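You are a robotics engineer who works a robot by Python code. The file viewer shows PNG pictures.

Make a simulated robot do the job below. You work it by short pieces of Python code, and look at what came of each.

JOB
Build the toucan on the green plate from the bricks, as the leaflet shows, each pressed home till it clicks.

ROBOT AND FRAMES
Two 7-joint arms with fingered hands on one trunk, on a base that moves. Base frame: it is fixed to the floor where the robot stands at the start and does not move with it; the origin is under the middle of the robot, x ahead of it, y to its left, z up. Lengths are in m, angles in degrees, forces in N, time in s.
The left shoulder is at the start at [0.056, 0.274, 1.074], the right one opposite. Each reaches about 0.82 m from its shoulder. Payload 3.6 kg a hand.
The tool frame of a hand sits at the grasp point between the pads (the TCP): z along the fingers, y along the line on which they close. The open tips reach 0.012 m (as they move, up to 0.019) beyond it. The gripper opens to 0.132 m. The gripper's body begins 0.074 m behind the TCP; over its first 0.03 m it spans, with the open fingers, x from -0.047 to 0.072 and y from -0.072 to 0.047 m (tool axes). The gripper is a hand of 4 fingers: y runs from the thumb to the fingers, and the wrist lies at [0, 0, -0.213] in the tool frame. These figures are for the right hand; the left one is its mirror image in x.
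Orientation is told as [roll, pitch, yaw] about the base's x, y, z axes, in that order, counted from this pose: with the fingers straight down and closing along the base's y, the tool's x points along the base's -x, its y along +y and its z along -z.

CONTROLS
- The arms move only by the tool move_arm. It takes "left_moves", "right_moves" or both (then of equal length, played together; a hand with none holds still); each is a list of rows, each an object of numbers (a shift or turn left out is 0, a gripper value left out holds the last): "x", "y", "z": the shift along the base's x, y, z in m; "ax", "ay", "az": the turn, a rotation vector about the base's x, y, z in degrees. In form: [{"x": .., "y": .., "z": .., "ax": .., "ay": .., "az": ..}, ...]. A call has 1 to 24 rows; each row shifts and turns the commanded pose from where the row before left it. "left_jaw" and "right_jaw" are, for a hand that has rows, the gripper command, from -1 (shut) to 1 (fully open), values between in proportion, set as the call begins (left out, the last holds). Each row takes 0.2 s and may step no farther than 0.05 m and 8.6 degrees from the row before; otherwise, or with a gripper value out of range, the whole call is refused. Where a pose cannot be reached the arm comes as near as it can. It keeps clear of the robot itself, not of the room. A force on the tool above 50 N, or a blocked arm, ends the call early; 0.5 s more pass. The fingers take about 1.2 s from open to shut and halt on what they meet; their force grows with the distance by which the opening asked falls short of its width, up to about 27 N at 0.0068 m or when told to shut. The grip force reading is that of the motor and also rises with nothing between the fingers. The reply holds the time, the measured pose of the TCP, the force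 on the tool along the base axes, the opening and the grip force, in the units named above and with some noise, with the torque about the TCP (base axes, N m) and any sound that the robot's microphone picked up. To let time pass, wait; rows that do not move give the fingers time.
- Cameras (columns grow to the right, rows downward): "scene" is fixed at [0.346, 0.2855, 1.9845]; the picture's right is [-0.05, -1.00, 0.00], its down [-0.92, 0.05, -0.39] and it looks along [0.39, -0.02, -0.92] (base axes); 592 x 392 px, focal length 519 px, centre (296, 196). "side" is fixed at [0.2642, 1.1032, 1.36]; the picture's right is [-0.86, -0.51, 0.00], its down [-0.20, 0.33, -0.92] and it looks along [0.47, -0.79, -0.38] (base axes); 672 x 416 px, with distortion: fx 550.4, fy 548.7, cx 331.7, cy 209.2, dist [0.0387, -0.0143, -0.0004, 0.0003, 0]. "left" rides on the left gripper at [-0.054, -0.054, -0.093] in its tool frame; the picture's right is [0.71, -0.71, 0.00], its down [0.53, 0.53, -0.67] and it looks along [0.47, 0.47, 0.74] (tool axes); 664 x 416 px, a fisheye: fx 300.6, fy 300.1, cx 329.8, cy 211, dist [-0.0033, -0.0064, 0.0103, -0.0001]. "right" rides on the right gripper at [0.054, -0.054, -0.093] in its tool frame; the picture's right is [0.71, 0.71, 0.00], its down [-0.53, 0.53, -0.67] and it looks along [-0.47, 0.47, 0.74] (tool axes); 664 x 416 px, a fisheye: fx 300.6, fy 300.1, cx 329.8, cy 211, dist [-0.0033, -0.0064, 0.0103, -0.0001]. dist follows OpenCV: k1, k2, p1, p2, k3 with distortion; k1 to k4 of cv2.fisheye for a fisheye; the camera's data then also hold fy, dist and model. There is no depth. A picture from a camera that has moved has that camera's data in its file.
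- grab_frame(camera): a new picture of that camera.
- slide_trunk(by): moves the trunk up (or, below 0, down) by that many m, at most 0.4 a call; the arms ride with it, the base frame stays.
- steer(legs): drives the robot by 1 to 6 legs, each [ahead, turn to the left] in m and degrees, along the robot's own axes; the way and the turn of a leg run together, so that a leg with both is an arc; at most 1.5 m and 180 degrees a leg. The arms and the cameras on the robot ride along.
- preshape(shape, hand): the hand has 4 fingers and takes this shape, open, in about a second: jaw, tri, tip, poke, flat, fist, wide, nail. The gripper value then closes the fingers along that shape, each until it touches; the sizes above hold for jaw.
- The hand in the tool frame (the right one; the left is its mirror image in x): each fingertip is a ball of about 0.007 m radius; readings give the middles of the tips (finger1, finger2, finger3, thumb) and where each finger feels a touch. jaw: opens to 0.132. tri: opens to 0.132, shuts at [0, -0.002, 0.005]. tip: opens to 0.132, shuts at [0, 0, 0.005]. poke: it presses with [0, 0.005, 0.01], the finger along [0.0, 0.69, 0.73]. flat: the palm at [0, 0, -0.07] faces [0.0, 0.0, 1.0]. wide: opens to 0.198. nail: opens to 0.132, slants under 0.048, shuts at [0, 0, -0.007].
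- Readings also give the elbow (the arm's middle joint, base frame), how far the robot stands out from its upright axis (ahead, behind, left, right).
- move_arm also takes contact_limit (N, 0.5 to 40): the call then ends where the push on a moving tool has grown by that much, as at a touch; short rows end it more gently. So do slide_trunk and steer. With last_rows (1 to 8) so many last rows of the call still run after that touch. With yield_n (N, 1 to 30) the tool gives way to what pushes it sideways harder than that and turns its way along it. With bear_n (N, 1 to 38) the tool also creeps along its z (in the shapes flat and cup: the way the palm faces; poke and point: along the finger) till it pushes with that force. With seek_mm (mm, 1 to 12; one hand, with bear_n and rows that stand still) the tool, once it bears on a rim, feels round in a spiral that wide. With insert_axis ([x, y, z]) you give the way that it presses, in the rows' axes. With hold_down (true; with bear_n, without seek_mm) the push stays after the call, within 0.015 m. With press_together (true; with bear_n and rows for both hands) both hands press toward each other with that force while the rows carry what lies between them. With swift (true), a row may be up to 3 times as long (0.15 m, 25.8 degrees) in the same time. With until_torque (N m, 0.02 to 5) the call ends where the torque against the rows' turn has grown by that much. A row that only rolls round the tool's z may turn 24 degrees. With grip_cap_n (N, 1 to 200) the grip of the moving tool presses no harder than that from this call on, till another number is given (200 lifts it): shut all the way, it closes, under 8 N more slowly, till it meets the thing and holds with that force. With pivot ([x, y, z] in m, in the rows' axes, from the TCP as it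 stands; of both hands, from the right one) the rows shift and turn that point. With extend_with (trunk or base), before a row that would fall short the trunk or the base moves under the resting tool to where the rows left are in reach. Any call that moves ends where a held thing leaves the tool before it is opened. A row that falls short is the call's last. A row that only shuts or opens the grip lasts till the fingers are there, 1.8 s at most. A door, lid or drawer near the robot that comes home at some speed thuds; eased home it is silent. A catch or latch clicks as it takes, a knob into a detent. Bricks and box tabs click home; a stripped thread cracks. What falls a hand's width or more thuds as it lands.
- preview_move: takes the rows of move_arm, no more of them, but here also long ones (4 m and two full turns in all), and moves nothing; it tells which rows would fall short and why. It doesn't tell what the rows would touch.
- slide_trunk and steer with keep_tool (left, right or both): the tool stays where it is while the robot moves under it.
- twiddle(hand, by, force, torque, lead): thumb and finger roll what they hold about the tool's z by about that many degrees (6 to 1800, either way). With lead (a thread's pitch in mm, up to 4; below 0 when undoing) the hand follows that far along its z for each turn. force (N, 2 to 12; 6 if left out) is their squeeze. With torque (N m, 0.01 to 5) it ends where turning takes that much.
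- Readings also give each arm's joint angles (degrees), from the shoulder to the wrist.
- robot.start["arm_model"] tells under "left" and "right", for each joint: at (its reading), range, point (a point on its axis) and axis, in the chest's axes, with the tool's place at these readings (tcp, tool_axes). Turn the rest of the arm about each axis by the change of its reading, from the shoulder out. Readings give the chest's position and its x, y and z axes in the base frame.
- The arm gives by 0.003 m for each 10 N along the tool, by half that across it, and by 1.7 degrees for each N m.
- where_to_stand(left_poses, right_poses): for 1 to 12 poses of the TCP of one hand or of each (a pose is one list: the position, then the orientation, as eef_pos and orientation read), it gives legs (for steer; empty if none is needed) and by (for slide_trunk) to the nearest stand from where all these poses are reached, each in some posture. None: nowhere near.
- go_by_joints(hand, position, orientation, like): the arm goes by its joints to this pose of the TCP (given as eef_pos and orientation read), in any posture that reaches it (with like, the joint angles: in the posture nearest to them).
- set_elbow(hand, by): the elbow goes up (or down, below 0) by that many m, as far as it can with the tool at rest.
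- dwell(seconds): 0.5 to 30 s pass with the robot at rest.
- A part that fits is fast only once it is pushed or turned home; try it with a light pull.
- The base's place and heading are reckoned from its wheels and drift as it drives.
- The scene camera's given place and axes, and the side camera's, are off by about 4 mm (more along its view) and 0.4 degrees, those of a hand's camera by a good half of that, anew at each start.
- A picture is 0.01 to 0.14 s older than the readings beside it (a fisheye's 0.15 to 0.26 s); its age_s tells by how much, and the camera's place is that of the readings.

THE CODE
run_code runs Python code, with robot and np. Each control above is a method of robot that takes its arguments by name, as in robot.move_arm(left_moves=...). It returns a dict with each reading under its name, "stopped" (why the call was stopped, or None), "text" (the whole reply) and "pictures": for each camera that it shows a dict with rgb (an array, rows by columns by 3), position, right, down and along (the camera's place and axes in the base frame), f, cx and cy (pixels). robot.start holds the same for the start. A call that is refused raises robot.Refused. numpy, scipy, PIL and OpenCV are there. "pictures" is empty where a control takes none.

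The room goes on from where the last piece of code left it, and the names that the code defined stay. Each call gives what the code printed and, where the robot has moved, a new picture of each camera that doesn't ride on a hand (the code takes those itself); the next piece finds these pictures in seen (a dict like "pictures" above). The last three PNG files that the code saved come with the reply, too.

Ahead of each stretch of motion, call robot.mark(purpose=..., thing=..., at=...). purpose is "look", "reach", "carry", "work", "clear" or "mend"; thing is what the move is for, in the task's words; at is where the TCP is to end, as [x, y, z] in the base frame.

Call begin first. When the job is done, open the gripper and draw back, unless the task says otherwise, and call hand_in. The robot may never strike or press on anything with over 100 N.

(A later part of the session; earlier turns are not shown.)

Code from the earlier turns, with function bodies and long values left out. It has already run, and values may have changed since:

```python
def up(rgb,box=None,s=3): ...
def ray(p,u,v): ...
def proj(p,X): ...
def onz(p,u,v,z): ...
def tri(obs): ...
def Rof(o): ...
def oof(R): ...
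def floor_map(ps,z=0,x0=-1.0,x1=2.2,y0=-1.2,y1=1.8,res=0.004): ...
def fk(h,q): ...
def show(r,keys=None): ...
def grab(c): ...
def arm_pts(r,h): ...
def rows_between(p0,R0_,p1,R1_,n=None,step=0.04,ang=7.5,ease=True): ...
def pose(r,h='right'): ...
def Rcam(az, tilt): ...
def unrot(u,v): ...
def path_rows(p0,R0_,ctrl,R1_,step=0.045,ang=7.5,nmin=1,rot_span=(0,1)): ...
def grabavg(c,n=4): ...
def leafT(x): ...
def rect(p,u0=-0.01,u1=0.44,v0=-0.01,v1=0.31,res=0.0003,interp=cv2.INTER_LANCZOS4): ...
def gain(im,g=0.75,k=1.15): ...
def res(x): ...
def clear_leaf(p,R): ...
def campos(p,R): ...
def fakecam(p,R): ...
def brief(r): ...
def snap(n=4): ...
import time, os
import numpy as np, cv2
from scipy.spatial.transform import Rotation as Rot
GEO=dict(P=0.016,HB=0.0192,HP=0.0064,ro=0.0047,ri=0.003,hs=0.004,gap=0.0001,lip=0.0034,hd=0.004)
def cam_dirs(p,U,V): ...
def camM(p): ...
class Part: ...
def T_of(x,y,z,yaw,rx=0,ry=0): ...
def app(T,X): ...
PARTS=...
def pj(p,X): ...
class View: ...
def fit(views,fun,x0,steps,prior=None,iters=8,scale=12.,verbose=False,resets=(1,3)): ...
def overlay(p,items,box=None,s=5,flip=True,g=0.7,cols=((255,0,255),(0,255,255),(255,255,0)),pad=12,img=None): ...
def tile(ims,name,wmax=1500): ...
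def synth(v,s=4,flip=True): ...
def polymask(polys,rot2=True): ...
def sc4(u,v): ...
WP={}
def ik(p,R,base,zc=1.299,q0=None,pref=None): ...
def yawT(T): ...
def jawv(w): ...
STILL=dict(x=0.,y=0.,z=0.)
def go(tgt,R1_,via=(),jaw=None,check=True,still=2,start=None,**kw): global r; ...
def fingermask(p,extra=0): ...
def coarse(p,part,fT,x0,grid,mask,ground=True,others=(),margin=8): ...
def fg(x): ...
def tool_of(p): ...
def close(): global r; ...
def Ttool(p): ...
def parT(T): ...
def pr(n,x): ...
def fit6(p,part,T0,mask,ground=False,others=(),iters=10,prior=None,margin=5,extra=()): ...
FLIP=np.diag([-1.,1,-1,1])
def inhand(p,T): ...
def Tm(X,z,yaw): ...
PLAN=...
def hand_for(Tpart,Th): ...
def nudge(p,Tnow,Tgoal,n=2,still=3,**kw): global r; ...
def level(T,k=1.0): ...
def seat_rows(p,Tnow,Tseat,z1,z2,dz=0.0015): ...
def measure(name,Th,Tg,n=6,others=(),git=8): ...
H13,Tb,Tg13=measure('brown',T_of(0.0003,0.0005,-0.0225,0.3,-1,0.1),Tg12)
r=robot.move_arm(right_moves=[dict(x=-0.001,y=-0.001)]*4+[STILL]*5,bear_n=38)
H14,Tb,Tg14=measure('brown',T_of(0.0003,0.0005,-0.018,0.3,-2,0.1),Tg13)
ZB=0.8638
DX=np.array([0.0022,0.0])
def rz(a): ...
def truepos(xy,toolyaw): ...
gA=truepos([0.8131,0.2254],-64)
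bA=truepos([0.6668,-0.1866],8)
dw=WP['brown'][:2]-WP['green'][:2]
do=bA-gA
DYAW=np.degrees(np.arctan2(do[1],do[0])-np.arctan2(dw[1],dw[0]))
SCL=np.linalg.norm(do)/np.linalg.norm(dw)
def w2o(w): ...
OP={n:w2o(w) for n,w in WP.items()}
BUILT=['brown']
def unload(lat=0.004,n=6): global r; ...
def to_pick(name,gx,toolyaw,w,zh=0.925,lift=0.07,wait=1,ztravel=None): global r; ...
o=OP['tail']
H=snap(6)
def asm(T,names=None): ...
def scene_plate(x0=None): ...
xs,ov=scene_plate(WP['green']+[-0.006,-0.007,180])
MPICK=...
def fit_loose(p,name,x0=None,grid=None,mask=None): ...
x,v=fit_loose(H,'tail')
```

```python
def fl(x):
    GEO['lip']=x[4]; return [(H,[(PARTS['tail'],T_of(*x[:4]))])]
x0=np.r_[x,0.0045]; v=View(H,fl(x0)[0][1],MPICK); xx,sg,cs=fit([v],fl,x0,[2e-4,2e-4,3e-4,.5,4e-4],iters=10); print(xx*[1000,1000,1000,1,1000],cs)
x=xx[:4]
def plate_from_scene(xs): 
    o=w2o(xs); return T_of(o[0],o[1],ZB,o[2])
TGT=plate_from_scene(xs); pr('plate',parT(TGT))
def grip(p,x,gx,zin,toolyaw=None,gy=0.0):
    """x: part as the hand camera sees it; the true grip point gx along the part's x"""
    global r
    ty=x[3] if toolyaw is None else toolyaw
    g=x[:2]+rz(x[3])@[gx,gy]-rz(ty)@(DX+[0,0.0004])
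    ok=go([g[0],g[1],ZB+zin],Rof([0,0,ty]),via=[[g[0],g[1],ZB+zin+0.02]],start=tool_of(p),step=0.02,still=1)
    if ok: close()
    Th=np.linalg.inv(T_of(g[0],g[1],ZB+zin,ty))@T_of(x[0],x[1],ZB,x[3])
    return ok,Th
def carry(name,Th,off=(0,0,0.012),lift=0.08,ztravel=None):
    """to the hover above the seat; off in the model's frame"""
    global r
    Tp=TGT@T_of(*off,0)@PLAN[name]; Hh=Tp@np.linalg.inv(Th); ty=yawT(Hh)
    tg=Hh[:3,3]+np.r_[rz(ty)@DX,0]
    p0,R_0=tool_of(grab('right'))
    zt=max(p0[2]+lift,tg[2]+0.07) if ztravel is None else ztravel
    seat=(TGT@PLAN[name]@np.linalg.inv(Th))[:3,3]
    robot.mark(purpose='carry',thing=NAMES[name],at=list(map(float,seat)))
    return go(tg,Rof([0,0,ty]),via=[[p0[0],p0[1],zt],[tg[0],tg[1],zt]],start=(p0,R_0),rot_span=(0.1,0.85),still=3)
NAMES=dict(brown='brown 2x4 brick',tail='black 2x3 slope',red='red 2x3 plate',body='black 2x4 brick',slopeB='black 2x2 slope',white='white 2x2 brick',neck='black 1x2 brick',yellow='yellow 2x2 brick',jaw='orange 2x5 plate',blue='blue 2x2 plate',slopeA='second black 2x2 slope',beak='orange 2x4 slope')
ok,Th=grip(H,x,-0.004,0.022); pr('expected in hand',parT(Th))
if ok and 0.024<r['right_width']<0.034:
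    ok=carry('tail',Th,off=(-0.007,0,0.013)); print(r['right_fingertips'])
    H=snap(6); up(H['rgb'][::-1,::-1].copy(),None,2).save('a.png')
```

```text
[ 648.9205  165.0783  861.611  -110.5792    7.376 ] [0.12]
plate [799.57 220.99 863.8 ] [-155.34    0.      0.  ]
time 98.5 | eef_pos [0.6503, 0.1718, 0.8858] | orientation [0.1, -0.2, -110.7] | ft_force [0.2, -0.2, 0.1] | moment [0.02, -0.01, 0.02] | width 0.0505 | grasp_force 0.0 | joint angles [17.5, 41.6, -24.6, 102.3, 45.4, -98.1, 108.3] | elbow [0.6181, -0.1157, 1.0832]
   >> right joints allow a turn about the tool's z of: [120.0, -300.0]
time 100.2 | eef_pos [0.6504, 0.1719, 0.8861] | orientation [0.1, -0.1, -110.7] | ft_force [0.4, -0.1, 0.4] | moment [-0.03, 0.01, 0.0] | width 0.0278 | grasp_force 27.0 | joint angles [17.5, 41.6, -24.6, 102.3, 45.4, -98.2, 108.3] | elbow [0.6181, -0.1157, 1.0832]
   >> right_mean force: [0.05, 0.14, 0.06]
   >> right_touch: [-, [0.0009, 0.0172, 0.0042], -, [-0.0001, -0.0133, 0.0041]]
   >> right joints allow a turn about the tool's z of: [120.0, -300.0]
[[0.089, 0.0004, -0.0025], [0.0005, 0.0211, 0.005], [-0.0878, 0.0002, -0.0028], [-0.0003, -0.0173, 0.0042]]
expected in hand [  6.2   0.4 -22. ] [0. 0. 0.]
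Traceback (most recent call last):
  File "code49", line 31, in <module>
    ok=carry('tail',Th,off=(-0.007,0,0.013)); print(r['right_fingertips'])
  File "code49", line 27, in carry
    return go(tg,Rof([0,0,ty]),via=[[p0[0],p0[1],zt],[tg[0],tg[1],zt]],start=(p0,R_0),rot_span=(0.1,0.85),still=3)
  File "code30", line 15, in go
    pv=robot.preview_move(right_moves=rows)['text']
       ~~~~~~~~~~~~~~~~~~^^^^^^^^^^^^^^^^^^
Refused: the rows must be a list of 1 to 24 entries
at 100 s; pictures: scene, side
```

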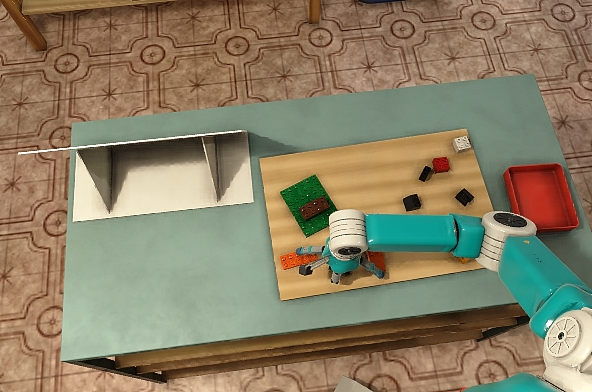

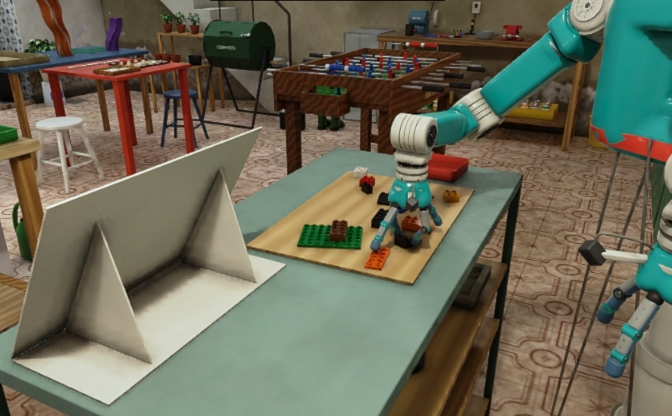

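```python
GEO['lip']=0.0064
MHOLD=polymask([[(310,0),(1062,0),(1050,120),(1025,190),(1000,480),(950,548),(800,542),(740,562),(698,525),(712,470),(790,424),(855,420),(830,300),(810,160),(640,190),(580,190),(592,280),(646,372),(600,425),(565,420),(490,270),(470,260),(415,500),(418,740),(320,768),(225,700),(232,460),(320,170),(345,110)]])
def fit_hand(p,name,Th,mask=None,ground=False,search=True,others=()):
    mask=MHOLD if mask is None else mask
    Hh=Ttool(p)@FLIP; x0=parT(Th)
    if search: x0=coarse(p,PARTS[name],lambda x:Hh@T_of(*x),x0,[np.arange(-1,2)*0.001,np.arange(-2,3)*0.001],mask,ground=ground,others=others)
    f=lambda x:[(p,[(PARTS[name],Hh@T_of(*x))])]
    v=View(p,f(x0)[0][1],mask,ground=ground,margin=5,others=others)
    x,sg,cs=fit([v],f,x0,[2e-4,2e-4,3e-4,.4,.5,.5],iters=12,prior=(x0,[1,1,1,100,3,3]))
    pr('in hand',x); print('   cost',cs,'sd',np.round(sg*[1e3,1e3,1e3,1,1,1],2))
    return T_of(*x),v
H=snap(6); Th,v=fit_hand(H,'tail',Th,ground=True)
ims=[synth(v,3),overlay(H,[(PARTS['tail'],Ttool(H)@FLIP@Th)],s=5)]
def carry(name,Th,off=(0,0,0.012),lift=0.08,ztravel=None):
    global r
    Tp=TGT@T_of(*off,0)@PLAN[name]; x=parT(Th); Hh=Tp@np.linalg.inv(T_of(*x[:4])); ty=yawT(Hh)
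    tg=Hh[:3,3]+np.r_[rz(ty)@DX,0]
    p0,R_0=tool_of(grab('right'))
    zt=max(p0[2]+lift,tg[2]+0.07) if ztravel is None else ztravel
    robot.mark(purpose='carry',thing=NAMES[name],at=list(map(float,tg-TGT[:3,:3]@np.array(off))))
    return go(tg,Rof([0,0,ty]),via=[[p0[0],p0[1],zt],[tg[0],tg[1],zt]],start=(p0,R_0),rot_span=(0.08,0.92),ang=8.4,still=3)
tile(ims,'b.png')
if abs(parT(Th)[2]+0.022)<0.003:
    ok=carry('tail',Th,off=(-0.007,0,0.013),ztravel=0.985); print(r['right_fingertips'])
    H=snap(6); up(H['rgb'][::-1,::-1].copy(),None,2).save('a.png')
```

```text
in hand [  6.36   1.93 -21.72] [ 0.15 -1.19 -0.55]
   cost [0.14] sd [0.08 0.11 0.14 0.12 0.19 0.12]
time 105.2 | eef_pos [0.8264, 0.2313, 0.9039] | orientation [0.1, -0.3, 24.5] | ft_force [0.0, 0.2, -0.3] | moment [-0.01, -0.01, -0.01] | width 0.0277 | grasp_force 27.0 | joint angles [47.1, 45.8, -41.7, 51.9, 64.4, -80.8, -51.7] | elbow [0.6708, -0.0104, 1.1774]
   >> right_mean force: [-0.04, 0.37, -0.27]
   >> right_touch: [-, [0.0, 0.0171, 0.005], -, [-0.0003, -0.0138, 0.0036]]
   >> right joints allow a turn about the tool's z of: [260.0, -120.0]
[[0.0758, 0.0, 0.0046], [0.0005, 0.0211, 0.005], [-0.0766, 0.0, 0.0037], [0.0001, -0.0189, 0.0039]]
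at 105 s; pictures: scene, side, b.png, a.png
```

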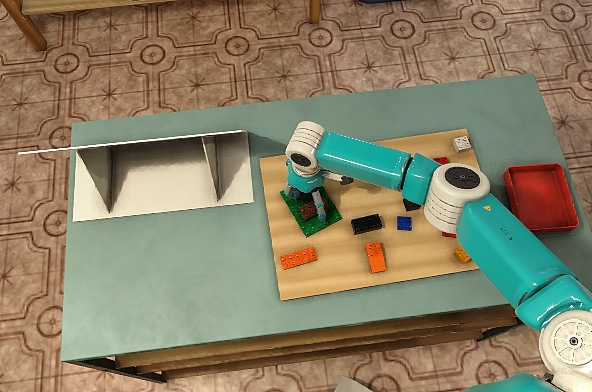

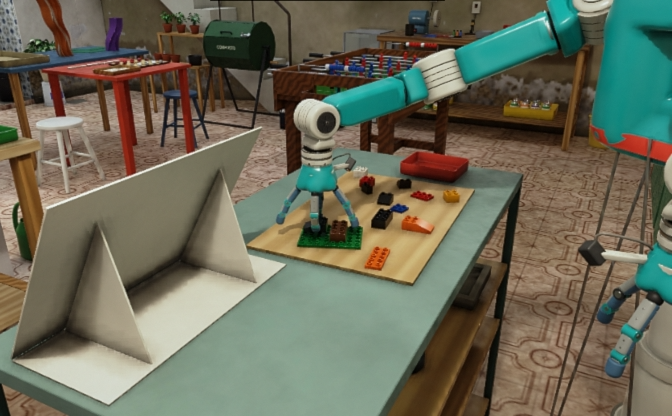

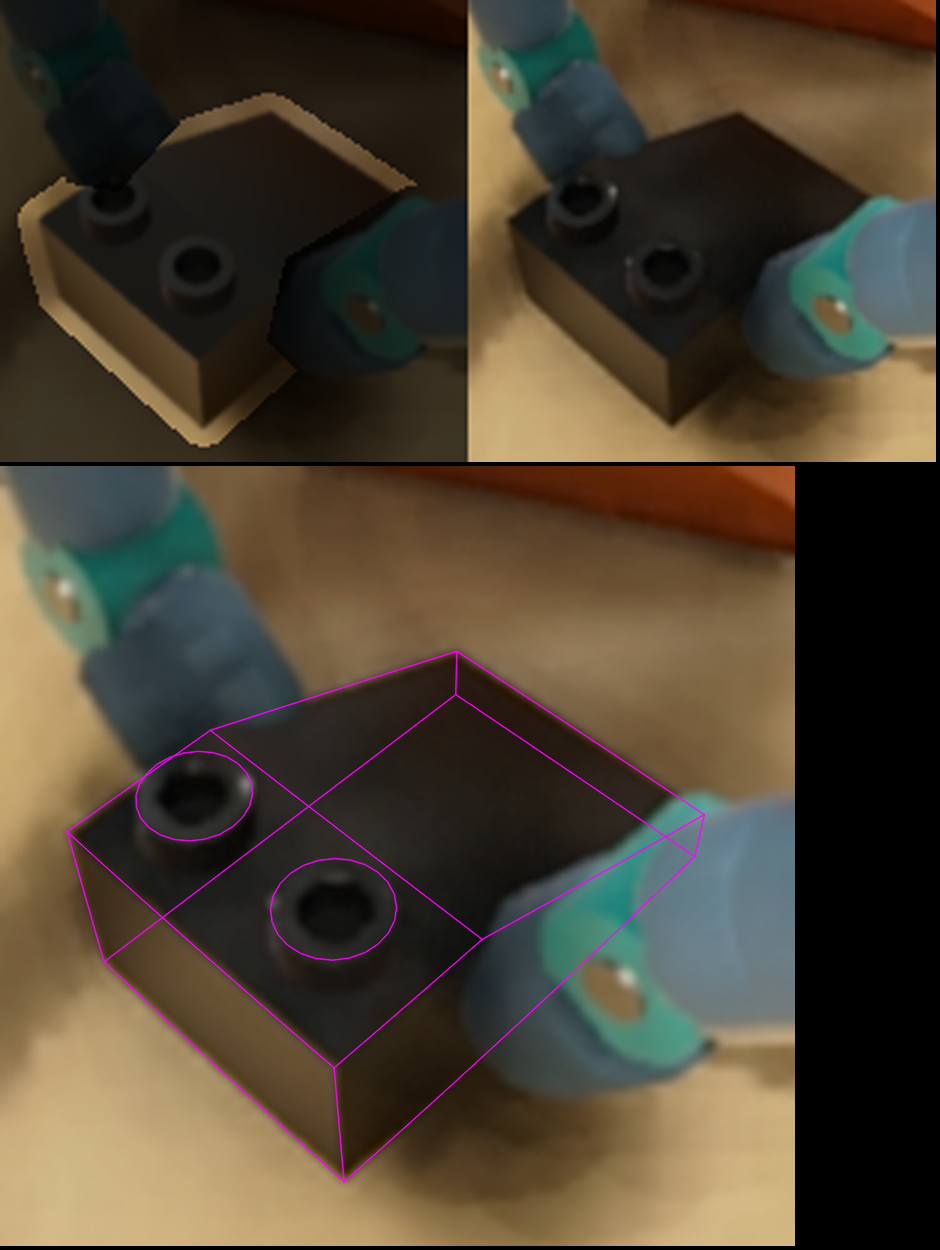

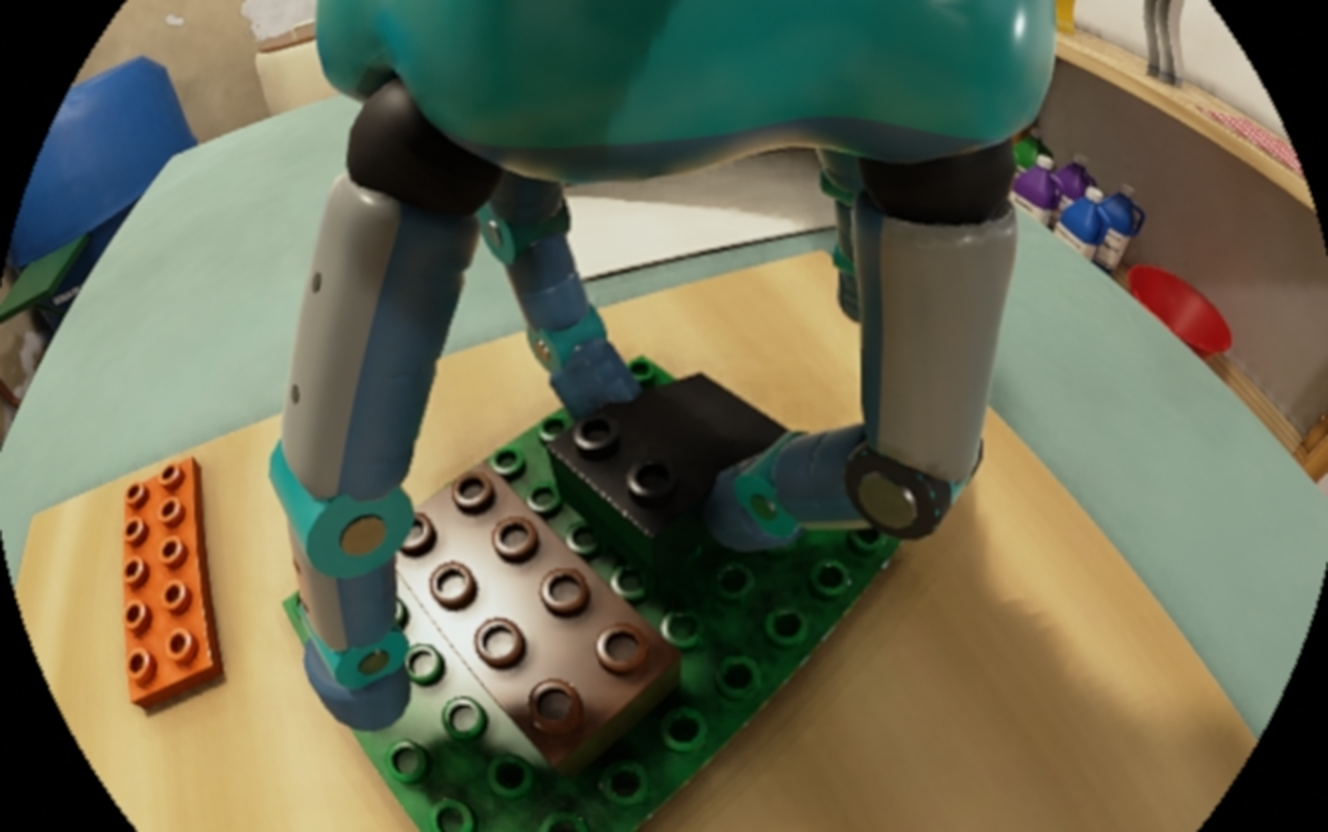

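```python
def fit_asm(p,T0,held,names=None,search=None,iters=12,mask=None,green=True,prior=None):
    mask=MHOLD if mask is None else mask
    names=BUILT if names is None else names
    zt=max([PLAN[n][2,3]+PARTS[n].h for n in names]+[0.0064]); U=T_of(0,0,zt,0); Ui=np.linalg.inv(U)
    def its(x):
        a=asm(T_of(*x)@Ui,names); return a if green else a[1:]
    hidden=asm(T0,[n for n in BUILT if n not in names])[1:]
    x0=parT(T0@U)
    if search:
        import itertools
        v=View(p,its(x0),mask,ground=green,others=held+hidden,margin=8); best=[]
        for d in itertools.product(*search):
            x=x0.copy(); x[:2]+=d; v.keys=None; best.append((v.solve(*v.feats(p,its(x)),scale=20)[3],x))
        x0=min(best,key=lambda a:a[0])[1]
    v=View(p,its(x0),mask,ground=green,others=held+hidden,margin=5)
    x,sg,cs=fit([v],lambda x:[(p,its(x))],x0,[2e-4,2e-4,3e-4,.3,.4,.4],iters=iters,prior=(x0,prior or [1,1,1,100,1,1]))
    T=T_of(*x)@Ui; pr('plate',parT(T)); print('   cost',cs,'sd',np.round(sg*[1e3,1e3,1e3,1,1,1],2))
    return T,v
def rel(name,Tg,Tp):
    x=parT(np.linalg.inv(Tg@PLAN[name])@Tp); pr('REL to seat (part axes)',x); return x
def guess_plate(p):
    T=TGT.copy(); T[:2,3]+=rz(oof(tool_of(p)[1])[2])@DX; return T
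t0=time.time()
Th,vb=fit_hand(H,'tail',Th,search=False); Tp=Ttool(H)@FLIP@Th
Tg,vg=fit_asm(H,guess_plate(H),[(PARTS['tail'],Tp)],search=[np.arange(-1,2)*0.0015]*2)
rel('tail',Tg,Tp); print(time.time()-t0, guess_plate(H)[:3,3])
tile([synth(vb,2),overlay(H,asm(Tg)+[(PARTS['tail'],Tp)],s=4)],'a.png',2000)
```

```text
in hand [  6.42   1.87 -21.93] [ 0.03 -1.28 -0.96]
   cost [0.326] sd [0.08 0.09 0.13 0.11 0.13 0.09]
plate [801.48 224.23 863.83] [-155.38    0.44   -0.08]
   cost [1.162] sd [0.01 0.02 0.04 0.02 0.04 0.04]
REL to seat (part axes) [ 8.68  0.57 12.35] [-0.02 -0.76 -1.29]
165.89377212524414 [0.8016 0.2219 0.8638]
at 105 s; pictures: none, as the robot has not moved
```

View /workdir/runs/start0/a.png

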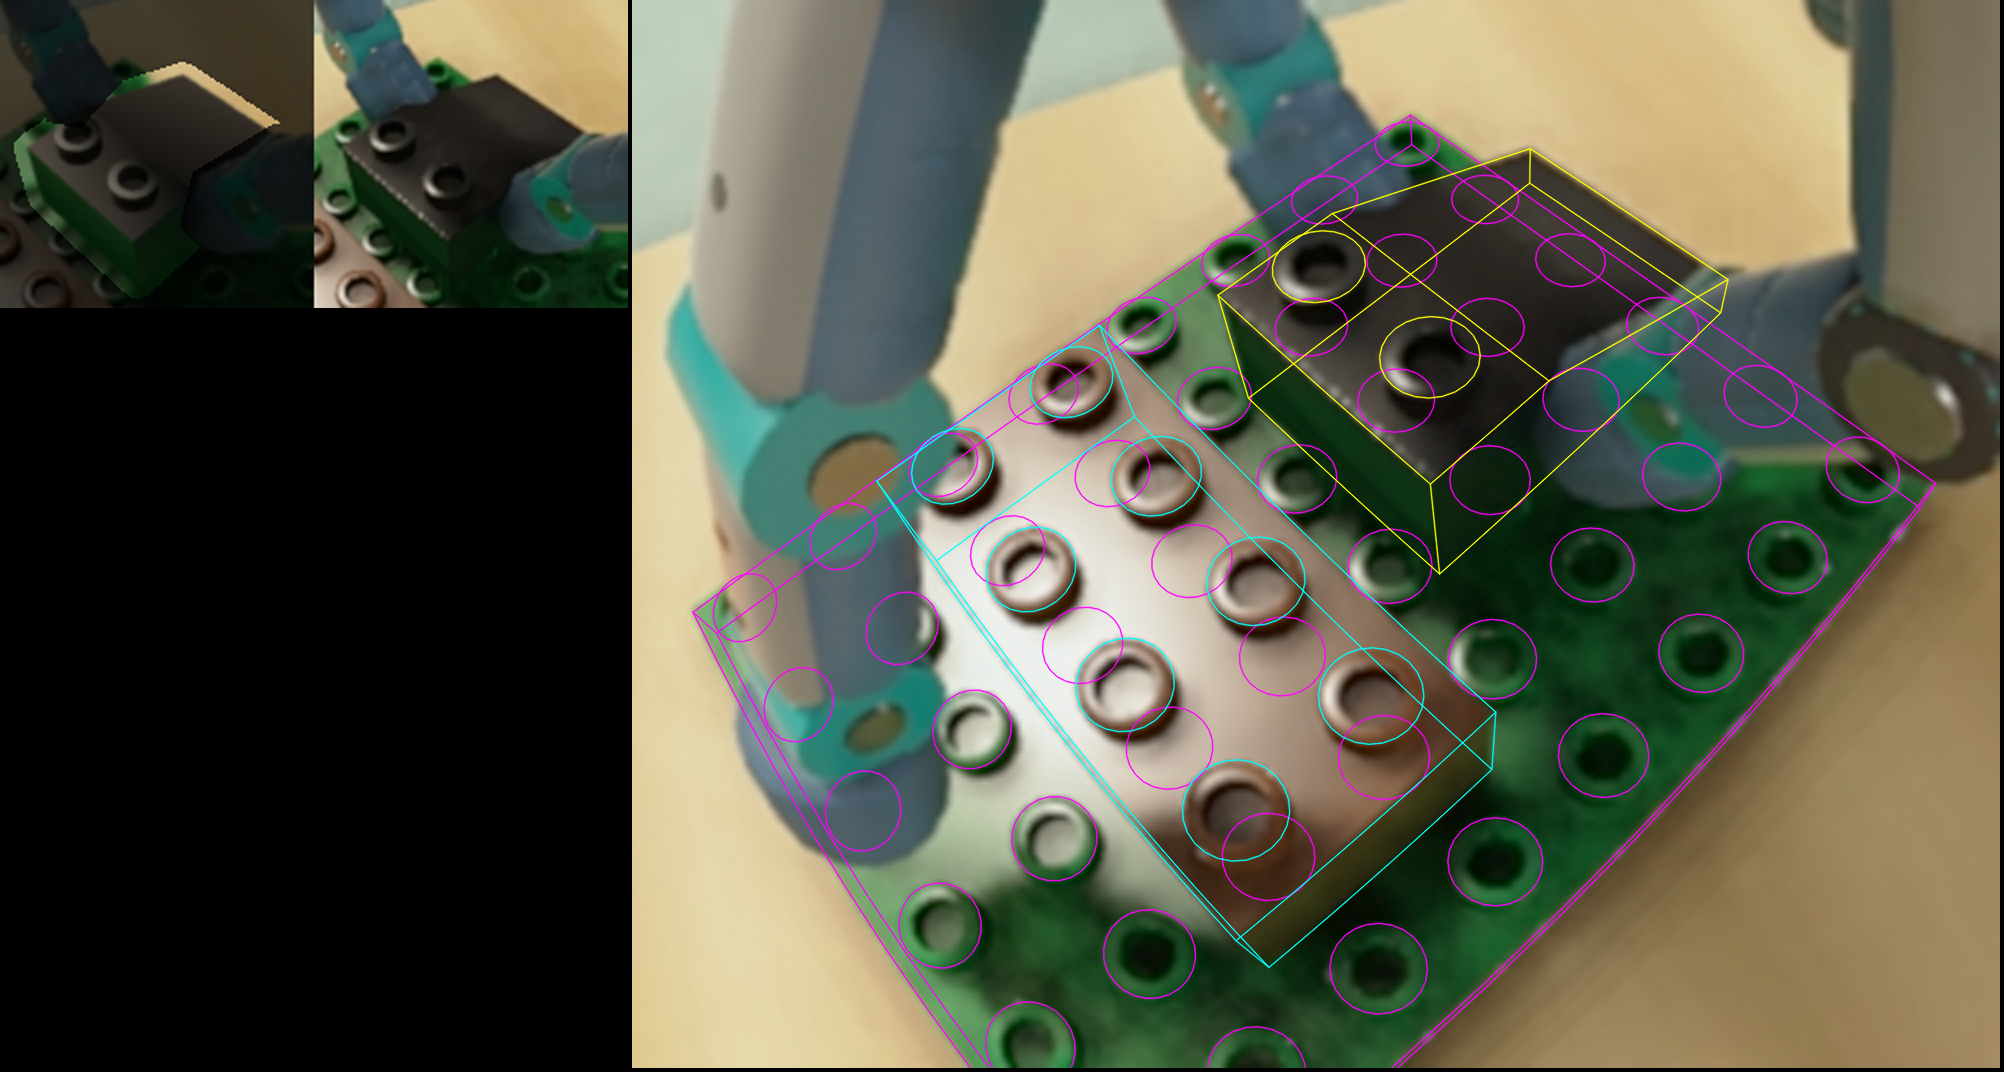

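```python
def approach(name,p,Tg,Tp,z=0.0068,dx=0.0,k=0.7,n=3):
    x=parT(np.linalg.inv(Tg@PLAN[name])@Tp)
    goal=Tg@T_of(dx,0,0,0)@PLAN[name]@T_of(0,0,z,0,x[4]*(1-k),x[5]*(1-k))
    return nudge(p,Tp,goal,n=n)
def remeasure(name,Th,Tg,names=None,green=True,it=6,dz=0.0,hand=True,mask=None):
    p=snap(6)
    if hand: Th,vb=fit_hand(p,name,T_of(0,0,dz,0)@Th,search=False,mask=mask)
    Tp=Ttool(p)@FLIP@Th
    Tg,vg=fit_asm(p,Tg,[(PARTS[name],Tp)],names=names,green=green,iters=it,mask=mask)
    rel(name,Tg,Tp); return p,Th,Tg,Tp
approach('tail',H,Tg,Tp,dx=-0.0006)
H,Th,Tg,Tp=remeasure('tail',Th,Tg)
tile([overlay(H,asm(Tg)[1:]+[(PARTS['tail'],Tp)],s=4)],'a.png')
```

```text
shift [-6.69 -3.96 -5.45] turn [0.1  1.05 0.02]
time 106.5 | eef_pos [0.8183, 0.2271, 0.899] | orientation [0.4, 0.9, 24.6] | ft_force [-0.2, -0.6, -0.2] | moment [0.02, -0.01, 0.01] | width 0.0277 | grasp_force 26.6 | joint angles [46.0, 45.9, -41.3, 52.8, 65.0, -81.0, -51.6] | elbow [0.6713, -0.0119, 1.1764]
   >> right_mean force: [-0.5, 0.23, 0.09]
   >> right_touch: [-, [-0.0002, 0.0171, 0.0052], -, [0.0006, -0.0137, 0.0043]]
   >> right joints allow a turn about the tool's z of: [260.0, -120.0]
in hand [  6.55   1.7  -21.56] [ 0.18 -1.65 -1.81]
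   cost [0.454] sd [0.09 0.15 0.17 0.16 0.22 0.14]
plate [800.95 223.9  862.67] [-155.19    0.73   -0.65]
   cost [1.431] sd [0.02 0.03 0.05 0.03 0.05 0.04]
REL to seat (part axes) [-0.85 -2.35  7.66] [-0.01 -0.43 -1.58]
at 107 s; pictures: scene, side, a.png
```

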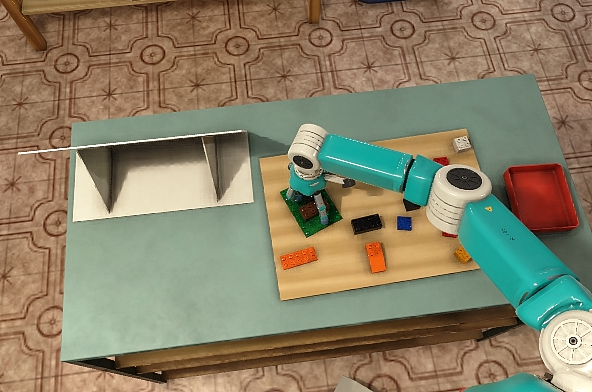

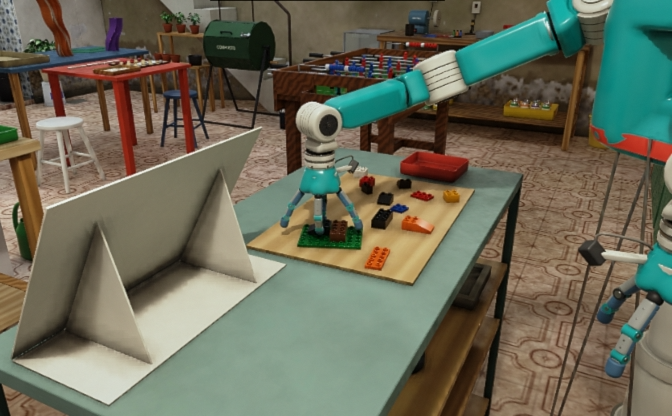

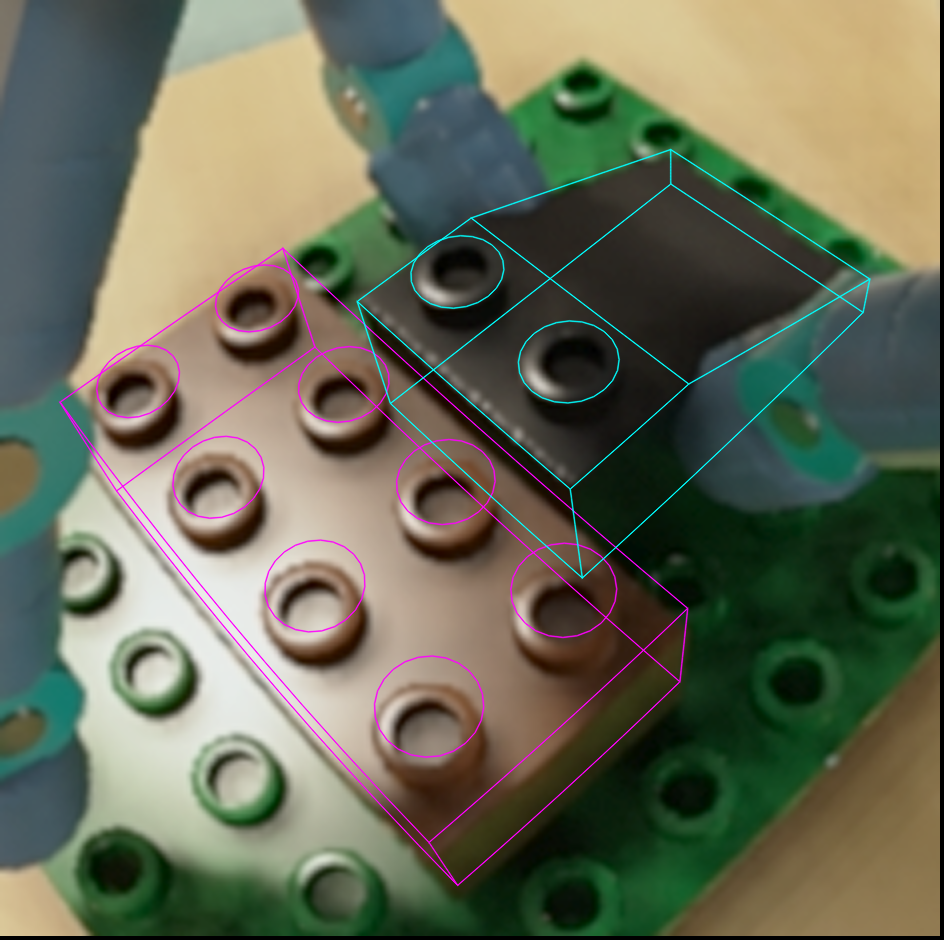

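```python
src3=r'''
import scipy.sparse as sp
def hp_make(use,sig=6.0):
    m=use.astype(np.float32); h,w=use.shape; f=3; hs,ws=(h+f-1)//f,(w+f-1)//f
    yy,xx=np.nonzero(use); n=len(yy)
    y=yy/f; x=xx/f; y0=np.floor(y).astype(int); x0=np.floor(x).astype(int); a=y-y0; b=x-x0
    I=np.tile(np.arange(n),4); J=np.concatenate([(y0+i)*(ws+1)+x0+j for i in(0,1) for j in(0,1)]); V=np.concatenate([(1-a)*(1-b),(1-a)*b,a*(1-b),a*b])
    S=sp.csr_matrix((V.astype(np.float32),(I,J)),shape=(n,(hs+1)*(ws+1))); St=S.T.tocsr()
    def low(M):
        G=(St@M).reshape(hs+1,ws+1,-1).astype(np.float32)
        G=np.concatenate([cv2.GaussianBlur(np.ascontiguousarray(G[...,i:i+100]),(0,0),sig/f,borderType=cv2.BORDER_CONSTANT).reshape(hs+1,ws+1,-1) for i in range(0,G.shape[2],100)],2)
        return S@G.reshape(-1,M.shape[1])
    den=low(np.ones((n,1),np.float32))
    return lambda M: M-0.85*low(M.astype(np.float32))/den
class View2(View):
    def cast(s,cam,items):
        dw=s.d@camM(cam).T; n=len(dw); tb=np.full(n,np.inf); who=np.full(n,-1); F=np.full(n,-1); XX=np.zeros((n,3)); CS=np.zeros((n,2)); G=None
        u0,v0,u1,v1=s.box; grid=np.arange(n).reshape(s.h*s.ss,s.w*s.ss)
        for k,(pt,T) in enumerate(items):
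            c=pt.corners(); c=np.concatenate([(c[i]+c[j])[None]/2 for i in range(8) for j in range(i,8)])
            uv=(proj(cam,app(T,c))-[u0,v0])*s.ss; a=np.maximum(uv.min(0)-3*s.ss,0).astype(int); b=np.maximum(uv.max(0)+4*s.ss,0).astype(int)
            idx=grid[a[1]:b[1],a[0]:b[0]].ravel()
            if s.live is not None: idx=idx[s.live[idx]]
            o=(cam['position']-T[:3,3])@T[:3,:3]
            if len(idx):
                t,fid,X,cs=pt.cast(o,dw[idx]@T[:3,:3]); m=t<tb[idx]; j=idx[m]
                tb[j]=t[m]; who[j]=k; F[j]=fid[m]; XX[j]=X[m]; CS[j]=cs[m]
            if k==0 and s.ground:
                d=dw@T[:3,:3]; g=o[:2]+d[:,:2]*((0-o[2])/np.minimum(d[:,2],-1e-6))[:,None]; hb=np.array(pt.half())
                e=g-np.clip(g,-hb,hb); dist=np.hypot(e[:,0],e[:,1]); G=(dist,e/np.maximum(dist,1e-9)[:,None])
        return who,F,XX,CS,G,tb
    def reset(s,cam,items):
        s.live=None; View.reset(s,cam,items)
        lv=cv2.dilate(s.use.astype(np.uint8),np.ones((7,7),np.uint8))
        s.live=np.repeat(np.repeat(lv,s.ss,0),s.ss,1).ravel()>0
        s.hp=hp_make(s.use); s.Y=s.hp(s.img[s.use]); s.bgu=s.bg[s.use]/100
    def basis(s,cam,items):
        who,F,XX,CS,G,_=s.cast(cam,items); key=np.where(who>=0,who*11+F,-1)
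        order=np.argsort(key,kind='stable'); ks=key[order]
        if s.keys is None:
            u,c=np.unique(ks,return_counts=True); s.keys=[int(a) for a,b in zip(u,c) if a>=0 and b>6*s.ss**2]
        out=[]
        for kk in s.keys:
            idx=order[np.searchsorted(ks,kk):np.searchsorted(ks,kk,'right')]; k,f=divmod(kk,11); pt=items[k][0]; a,b=pt.half()
            x=XX[idx,0]/a; y=XX[idx,1]/b; z=XX[idx,2]/pt.h; c,sn=CS[idx,0],CS[idx,1]; one=np.ones(len(idx))
            xy=([x] if pt.flat>1 else [])+([y] if pt.ny>1 else []); q=[x*x,x*y,y*y] if pt.nx*pt.ny>8 else []
            if f<2: fs=[one,y,z]
            elif f<4: fs=[one,x,z]
            elif f<7: fs=[one,x,y]+q
            elif f==7: fs=[one,c,sn,c*c-sn*sn,c*sn]+xy+q
            elif f==8: fs=[one,c,sn]+xy+q
            elif f==9: fs=[one,c,sn]+xy
            else: fs=[one]+xy+q
            out.append((idx,np.stack(fs,1)))
        o=(who<0).astype(np.float32); bgc=[o]
        if G is not None:
            for sc in (0.001,0.004):
                e=o*np.exp(-G[0]/sc); bgc+=[e,e*G[1][:,0],e*G[1][:,1]]
        return out,np.stack(bgc,1),len(who)
    def feats(s,cam,items):
        out,Bs,n=s.basis(cam,items); cols=[]
        for idx,Fs in out:
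            for j in range(Fs.shape[1]):
                buf=np.zeros(n,np.float32); buf[idx]=Fs[:,j]; cols.append(s.down(buf)[s.use])
        return np.stack(cols,1),np.stack([s.down(Bs[:,j])[s.use] for j in range(Bs.shape[1])],1)
    def render(s,cam,items,C):
        out,Bs,n=s.basis(cam,items); C=np.array(C).T; buf=np.zeros((n,3),np.float32); j=0
        for idx,Fs in out: buf[idx]=Fs@C[j:j+Fs.shape[1]]; j+=Fs.shape[1]
        b=(Bs@C[j:]).astype(np.float32)
        return np.stack([s.down(buf[:,c])[s.use]+s.down(b[:,c])[s.use]*s.bgu[:,c] for c in range(3)],1)
    def solve2(s,A,B,scale):
        Ah=s.hp(A); Ms=[np.hstack([Ah,s.hp(B*s.bgu[:,c:c+1])]).astype(float) for c in range(3)]; w=np.ones(len(A))
        for it in range(2):
            C=[];Rz=np.zeros_like(s.Y,float);N=[]
            for c,M in enumerate(Ms):
                Mw=M*w[:,None]; Ni=np.linalg.inv(Mw.T@M+0.05*np.eye(M.shape[1])); co=Ni@(Mw.T@s.Y[:,c]); C.append(co); Rz[:,c]=s.Y[:,c]-M@co; N.append(Ni)
            e2=(Rz**2).mean(1); w0=w; w=1/(1+e2/scale**2)
        return Ms,N,C,Rz,w0,w,float(np.log1p(e2/scale**2).mean())
def fit2(v,fun,x0,steps,prior,iters=10,scale=12.,tol=0.12):
    x=np.array(x0,float); steps=np.array(steps,float); n=len(x); xr=x.copy(); prev=None; gain=1.3
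    for it in range(iters):
        items=fun(x)
        if np.abs((x-xr)/steps).max()>2.5: v.reset(v.p,items); xr=x.copy()
        A,B=v.feats(v.p,items); Ms,N,C,Rz,w0,w,cs=v.solve2(A,B,scale); v.last=(v.model(A,B,C),v.p,items)
        J=np.zeros((len(w),3,n))
        for j in range(n):
            d=np.zeros(n); d[j]=steps[j]
            J[:,:,j]=v.hp(v.render(v.p,fun(x+d),C)-v.render(v.p,fun(x-d),C))/2
        H=np.zeros((n,n)); g=np.zeros(n)
        for c in range(3):
            Jc=J[:,c]-Ms[c]@(N[c]@((Ms[c]*w0[:,None]).T@J[:,c])); H+=(Jc*w[:,None]).T@Jc; g+=(Jc*w[:,None]).T@Rz[:,c]
        k=scale**2*40; H/=k; g/=k
        mu,sg=prior; sg=np.array(sg,float)/steps; H+=np.diag(1/sg**2); g+=(np.array(mu)-x)/steps/sg**2
        dx=np.linalg.solve(H,g)
        if prev is not None: gain=min(gain*1.5,3.5) if dx@prev>0.5*np.linalg.norm(dx)*np.linalg.norm(prev) else 1.0
        prev=dx; dx=dx*gain; dx/=max(1,np.abs(dx).max()/5); x+=dx*steps
        if np.abs(dx).max()<tol: break
    return x,np.sqrt(np.diag(np.linalg.inv(H)))*steps,(round(cs,3),it+1,round(float(np.abs(dx).max()),2))
def edge_search(p,items,others,mask,rng=0.004,step=0.0005,zr=(0,)):
    """shift of the items (base axes) that best lays their visible edges on the picture's"""
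    P_=[];Tn=[]; an=np.linspace(0,2*np.pi,20,endpoint=False); cir=np.stack([np.cos(an),np.sin(an),0*an],1); tan=np.stack([-np.sin(an),np.cos(an),0*an],1)
    for pt,T in items:
        ne=(12 if pt.flat==pt.nx else 15)
        for e in pt.edges()[:ne]:
            L=np.linalg.norm(e[-1]-e[0]); t=np.linspace(0.08,0.92,max(2,int(L/0.0015)))[:,None]
            P_.append(app(T,e[0]*(1-t)+e[-1]*t)); Tn.append(np.tile(T[:3,:3]@(e[-1]-e[0])/L,(len(t),1)))
        for c in pt.studs():
            for rr in (GEO['ro'],GEO['ri']):
                P_.append(app(T,c+[0,0,GEO['hs']]+cir*rr)); Tn.append(tan@T[:3,:3].T)
    X=np.concatenate(P_); Tn=np.concatenate(Tn); d=X-p['position']; dist=np.linalg.norm(d,axis=1); d/=dist[:,None]; vis=np.ones(len(X),bool)
    for pt,T in list(items)+list(others):
        t=pt.cast((p['position']-T[:3,3])@T[:3,:3],d@T[:3,:3])[0]; vis&=t>dist-0.0006
    uv=proj(p,X); H,W=p['rgb'].shape[:2]; vis&=(uv[:,0]>8)&(uv[:,1]>8)&(uv[:,0]<W-9)&(uv[:,1]<H-9)
    X,Tn,uv=X[vis],Tn[vis],uv[vis]; k=~cv2.dilate(mask.astype(np.uint8),np.ones((7,7),np.uint8))[uv[:,1].astype(int),uv[:,0].astype(int)].astype(bool); X,Tn,uv=X[k],Tn[k],uv[k]
    t2=proj(p,X+Tn*1e-4)-uv; nn=np.stack([-t2[:,1],t2[:,0]],1); nn/=np.linalg.norm(nn,axis=1,keepdims=True)+1e-12
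    im=cv2.GaussianBlur(((p['rgb']/255.)**0.6*255).astype(np.float32),(0,0),0.8); gx=cv2.Sobel(im,cv2.CV_32F,1,0)/8; gy=cv2.Sobel(im,cv2.CV_32F,0,1)/8
    res=[]
    for dz in zr:
        for dx in np.arange(-rng,rng+1e-9,step):
            for dy in np.arange(-rng,rng+1e-9,step):
                q=proj(p,X+[dx,dy,dz]).astype(np.float32); a=cv2.remap(gx,q[None,:,0],q[None,:,1],cv2.INTER_LINEAR)[0]; b=cv2.remap(gy,q[None,:,0],q[None,:,1],cv2.INTER_LINEAR)[0]
                gn=np.linalg.norm(a*nn[:,:1]+b*nn[:,1:],axis=1); gt=np.linalg.norm(a*nn[:,1:]-b*nn[:,:1],axis=1)
                res.append((float(np.mean(gn/(gn+10)-gt/(gt+10))),dx,dy,dz))
    res.sort(reverse=True); return np.array(res[0][1:]),res[0][0]
def fit_hand(p,name,Th,mask=None,ground=False,search=True,others=(),pri=(1,1,1,100,2,2)):
    mask=MHOLD if mask is None else mask
    Hh=Ttool(p)@FLIP; x0=parT(Th)
    if search:
        d,sc_=edge_search(p,[(PARTS[name],Hh@Th)],others,mask,rng=0.003,zr=(-0.001,0,0.001)); x0[:3]+=Hh[:3,:3].T@d
    f=lambda x:[(PARTS[name],Hh@T_of(*x))]
    v=View2(p,f(x0),mask,ground=ground,margin=4,others=others)
    x,sg,cs=fit2(v,f,x0,[2e-4,2e-4,3e-4,.4,.5,.5],(x0,pri))
    pr('in hand',x); print('   cost',cs,'sd',np.round(sg*[1e3,1e3,1e3,1,1,1],2))
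    return T_of(*x),v
def fit_asm(p,T0,held,names=None,rng=0.004,iters=10,mask=None,green=True,prior=None):
    mask=MHOLD if mask is None else mask
    names=BUILT if names is None else names
    zt=max([PLAN[n][2,3]+PARTS[n].h for n in names]+[0.0064]); U=T_of(0,0,zt,0); Ui=np.linalg.inv(U)
    def its(x):
        a=asm(T_of(*x)@Ui,names); return a if green else a[1:]
    x0=parT(T0@U)
    hid=lambda x:asm(T_of(*x)@Ui,[n for n in BUILT if n not in names])[1:]
    d,sc_=edge_search(p,its(x0),held+hid(x0),mask,rng=rng,zr=(-0.0015,-0.00075,0,0.00075,0.0015)); x0[:3]+=d
    v=View2(p,its(x0),mask,ground=green,others=held+hid(x0),margin=4)
    x,sg,cs=fit2(v,its,x0,[2e-4,2e-4,3e-4,.3,.4,.4],(x0,prior or [1,1,1,100,1,1]),iters=iters)
    T=T_of(*x)@Ui; pr('plate',parT(T)); print('   search',np.round(d*1000,1),round(sc_,3),'cost',cs,'sd',np.round(sg*[1e3,1e3,1e3,1,1,1],2))
    return T,v
'''
open('fitter2.py','w').write(src3); exec(src3)
t0=time.time()
Tg,vg=fit_asm(H,T_of(0.8015,0.2242,0.8638,-155.38,0.4,-0.1),[(PARTS['tail'],Tp)]); print(time.time()-t0)
Th,vb=fit_hand(H,'tail',T_of(0.0064,0.0019,-0.0219,0.05,-1.2,-0.8),search=False,others=asm(Tg)); Tp=Ttool(H)@FLIP@Th
rel('tail',Tg,Tp); print(time.time()-t0)
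tile([overlay(H,asm(Tg)[1:]+[(PARTS['tail'],Tp)],s=4),synth(vb,2)],'a.png',1900)
```

```text
plate [800.26 221.87 863.97] [-155.22   -0.01   -0.5 ]
   search [-1.  -2.5  0. ] 0.342 cost (0.626, 4, 0.08) sd [0.02 0.03 0.06 0.03 0.07 0.05]
26.68446922302246
in hand [  6.16   1.79 -21.98] [ 0.23 -1.47 -0.6 ]
   cost (0.208, 10, 0.38) sd [0.29 0.33 0.41 0.38 0.54 0.55]
REL to seat (part axes) [ 0.3  -0.5   5.93] [ 0.08 -0.99 -0.22]
33.46433210372925
at 107 s; pictures: a.png
```

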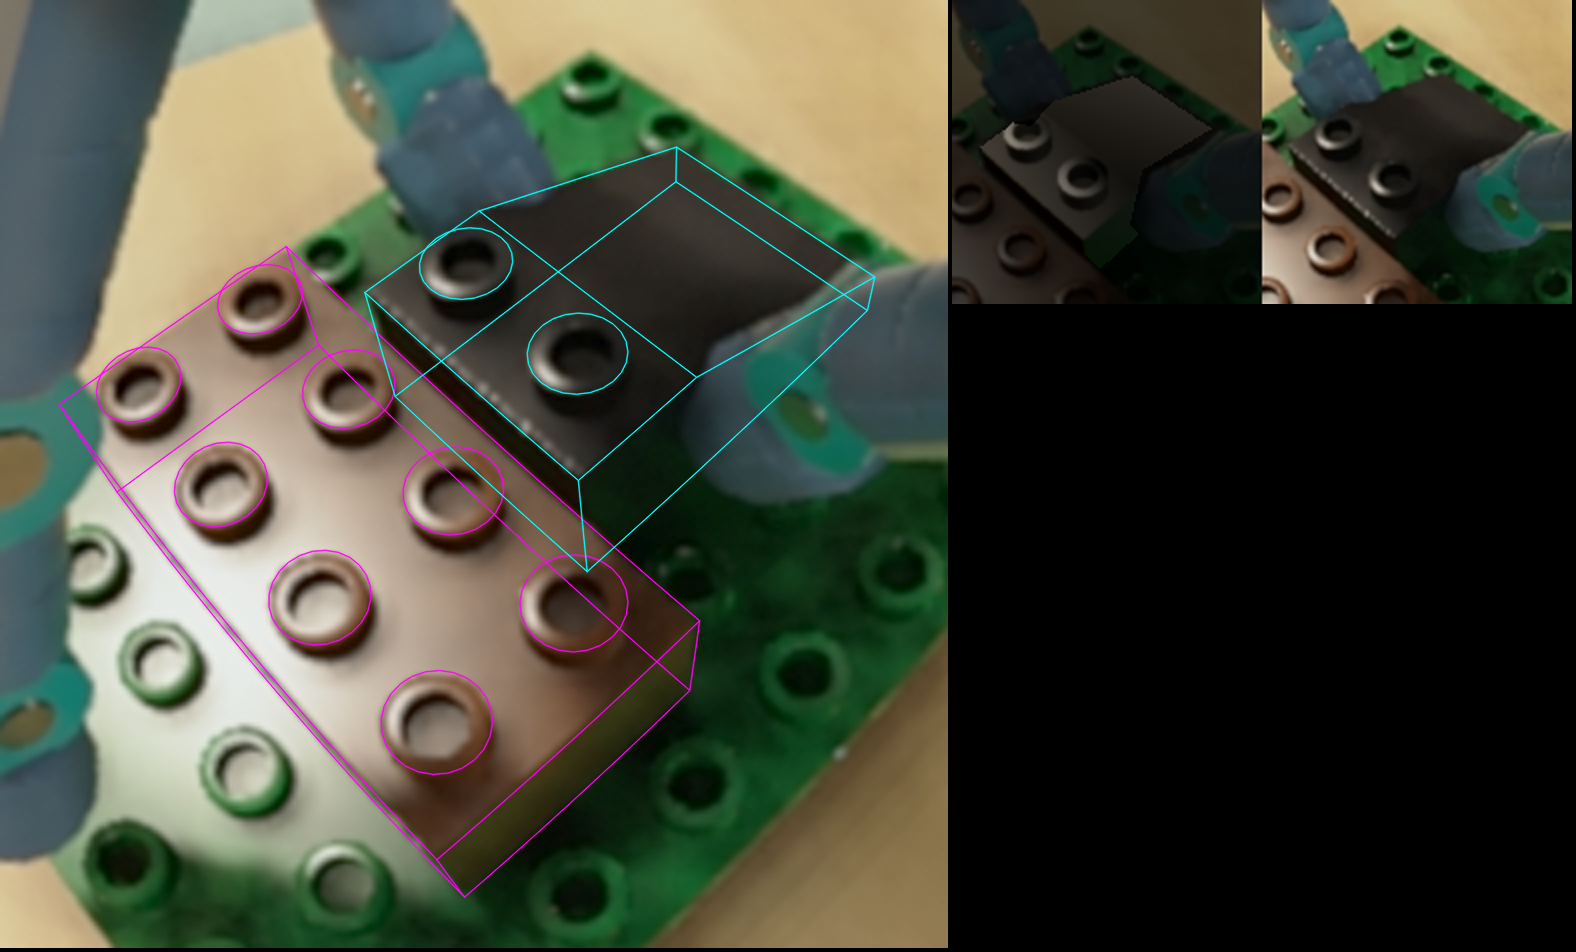

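```python
def _reset(s,cam,items):
    s.live=None; oth=s.others
    if getattr(s,'occl',False) or OCCL:
        who,F,XX,CS,G,tb=s.cast(cam,items); 
        if oth:
            w2,_,_,_,_,t2=s.cast(cam,oth); fr=s.down((w2>=0)&(t2<tb)&(who>=0))>0.02
            s.ok=s.ok&~(cv2.dilate(fr.astype(np.uint8),np.ones((3,3),np.uint8))>0)
        s.others=[]
    View.reset(s,cam,items); s.others=oth
    lv=cv2.dilate(s.use.astype(np.uint8),np.ones((7,7),np.uint8))
    s.live=np.repeat(np.repeat(lv,s.ss,0),s.ss,1).ravel()>0
    s.hp=hp_make(s.use); s.Y=s.hp(s.img[s.use]); s.bgu=s.bg[s.use]/100
View2.reset=_reset; OCCL=False
def remeasure(name,Th,Tg,names=None,green=True,dz=0.0,hand=True,mask=None,rng=0.004,search=False,p=None):
    global OCCL
    p=snap(6) if p is None else p
    Th=T_of(0,0,dz,0)@Th; Tp=Ttool(p)@FLIP@Th
    Tg,vg=fit_asm(p,Tg,[(PARTS[name],Tp)],names=names,green=green,mask=mask,rng=rng)
    if hand:
        OCCL=True
        try: Th,vb=fit_hand(p,name,Th,search=search,mask=mask,others=asm(Tg)[1:])
        finally: OCCL=False
    Tp=Ttool(p)@FLIP@Th
    rel(name,Tg,Tp); return p,Th,Tg,Tp
H,Th,Tg,Tp=remeasure('tail',Th,Tg,p=H)
def touch(name,p,Tg,Tp,k=0.5,lim=4):
    global r
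    x=parT(np.linalg.inv(Tg@PLAN[name])@Tp); z1=min(x[2],max(0.0055,x[2]-0.002))
    Tt=Ttool(p); T2=Tg@PLAN[name]@T_of(0,0,z1,0,x[4]*(1-k),x[5]*(1-k))@np.linalg.inv(Tp)@Tt
    rows=rows_between(Tt[:3,3],Tt[:3,:3],T2[:3,3],T2[:3,:3],n=1,ease=False)+[STILL]+[dict(z=-0.0012)]*int(np.ceil((z1+0.001)/0.0012))
    robot.mark(purpose='work',thing=NAMES[name],at=list(map(float,T2[:3,3]-[0,0,z1])))
    r=robot.move_arm(right_moves=rows,contact_limit=lim); brief(r)
def press(F,n=8):
    global r
    lat=F*0.0001
    r=robot.move_arm(right_moves=[dict(x=-lat/4,y=-lat/4)]*4+[STILL]*(n-4),bear_n=F); brief(r); print(r['right_fingertips'])
    return 'click' in r['text'],lat
touch('tail',H,Tg,Tp)
H,Th,Tg,Tp=remeasure('tail',Th,Tg,dz=0.0004)
```

```text
plate [800.25 221.87 863.96] [-155.21   -0.01   -0.51]
   search [0. 0. 0.] 0.366 cost (0.628, 1, 0.03) sd [0.02 0.03 0.06 0.03 0.07 0.05]
in hand [  6.17   1.33 -21.15] [ 0.17 -1.75 -1.25]
   cost (0.267, 10, 0.31) sd [0.24 0.3  0.37 0.29 0.43 0.31]
REL to seat (part axes) [ 0.31 -0.98  6.77] [ 0.   -1.27 -0.88]
time 108.7 | eef_pos [0.818, 0.2299, 0.8957] | orientation [1.2, 1.5, 24.6] | ft_force [-1.5, -0.1, 3.3] | moment [-0.01, 0.0, 0.01] | width 0.028 | grasp_force 27.3 | joint angles [46.2, 45.2, -41.1, 51.2, 65.5, -80.7, -52.6] | elbow [0.6716, -0.0128, 1.174]
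   >> right_touch: [-, [-0.0003, 0.0171, 0.0051], -, [0.0004, -0.0134, 0.0047]]
   >> right joints allow a turn about the tool's z of: [260.0, -120.0]
   >> stopped in row 8 (right hand): the force on the tool changed by as much as was asked; the commanded pose now lies on the row's line, as far along as the tool got
plate [799.47 222.41 863.85] [-155.18    0.06   -0.54]
   search [-1.   0.5  0. ] 0.363 cost (0.662, 4, 0.04) sd [0.02 0.03 0.06 0.03 0.07 0.05]
in hand [  6.5    1.78 -21.07] [ 0.27 -1.09 -2.34]
   cost (0.271, 6, 0.11) sd [0.19 0.27 0.3  0.33 0.4  0.3 ]
REL to seat (part axes) [0.82 1.5  3.79] [ 0.02  0.04 -1.35]
at 109 s; pictures: scene, side
```

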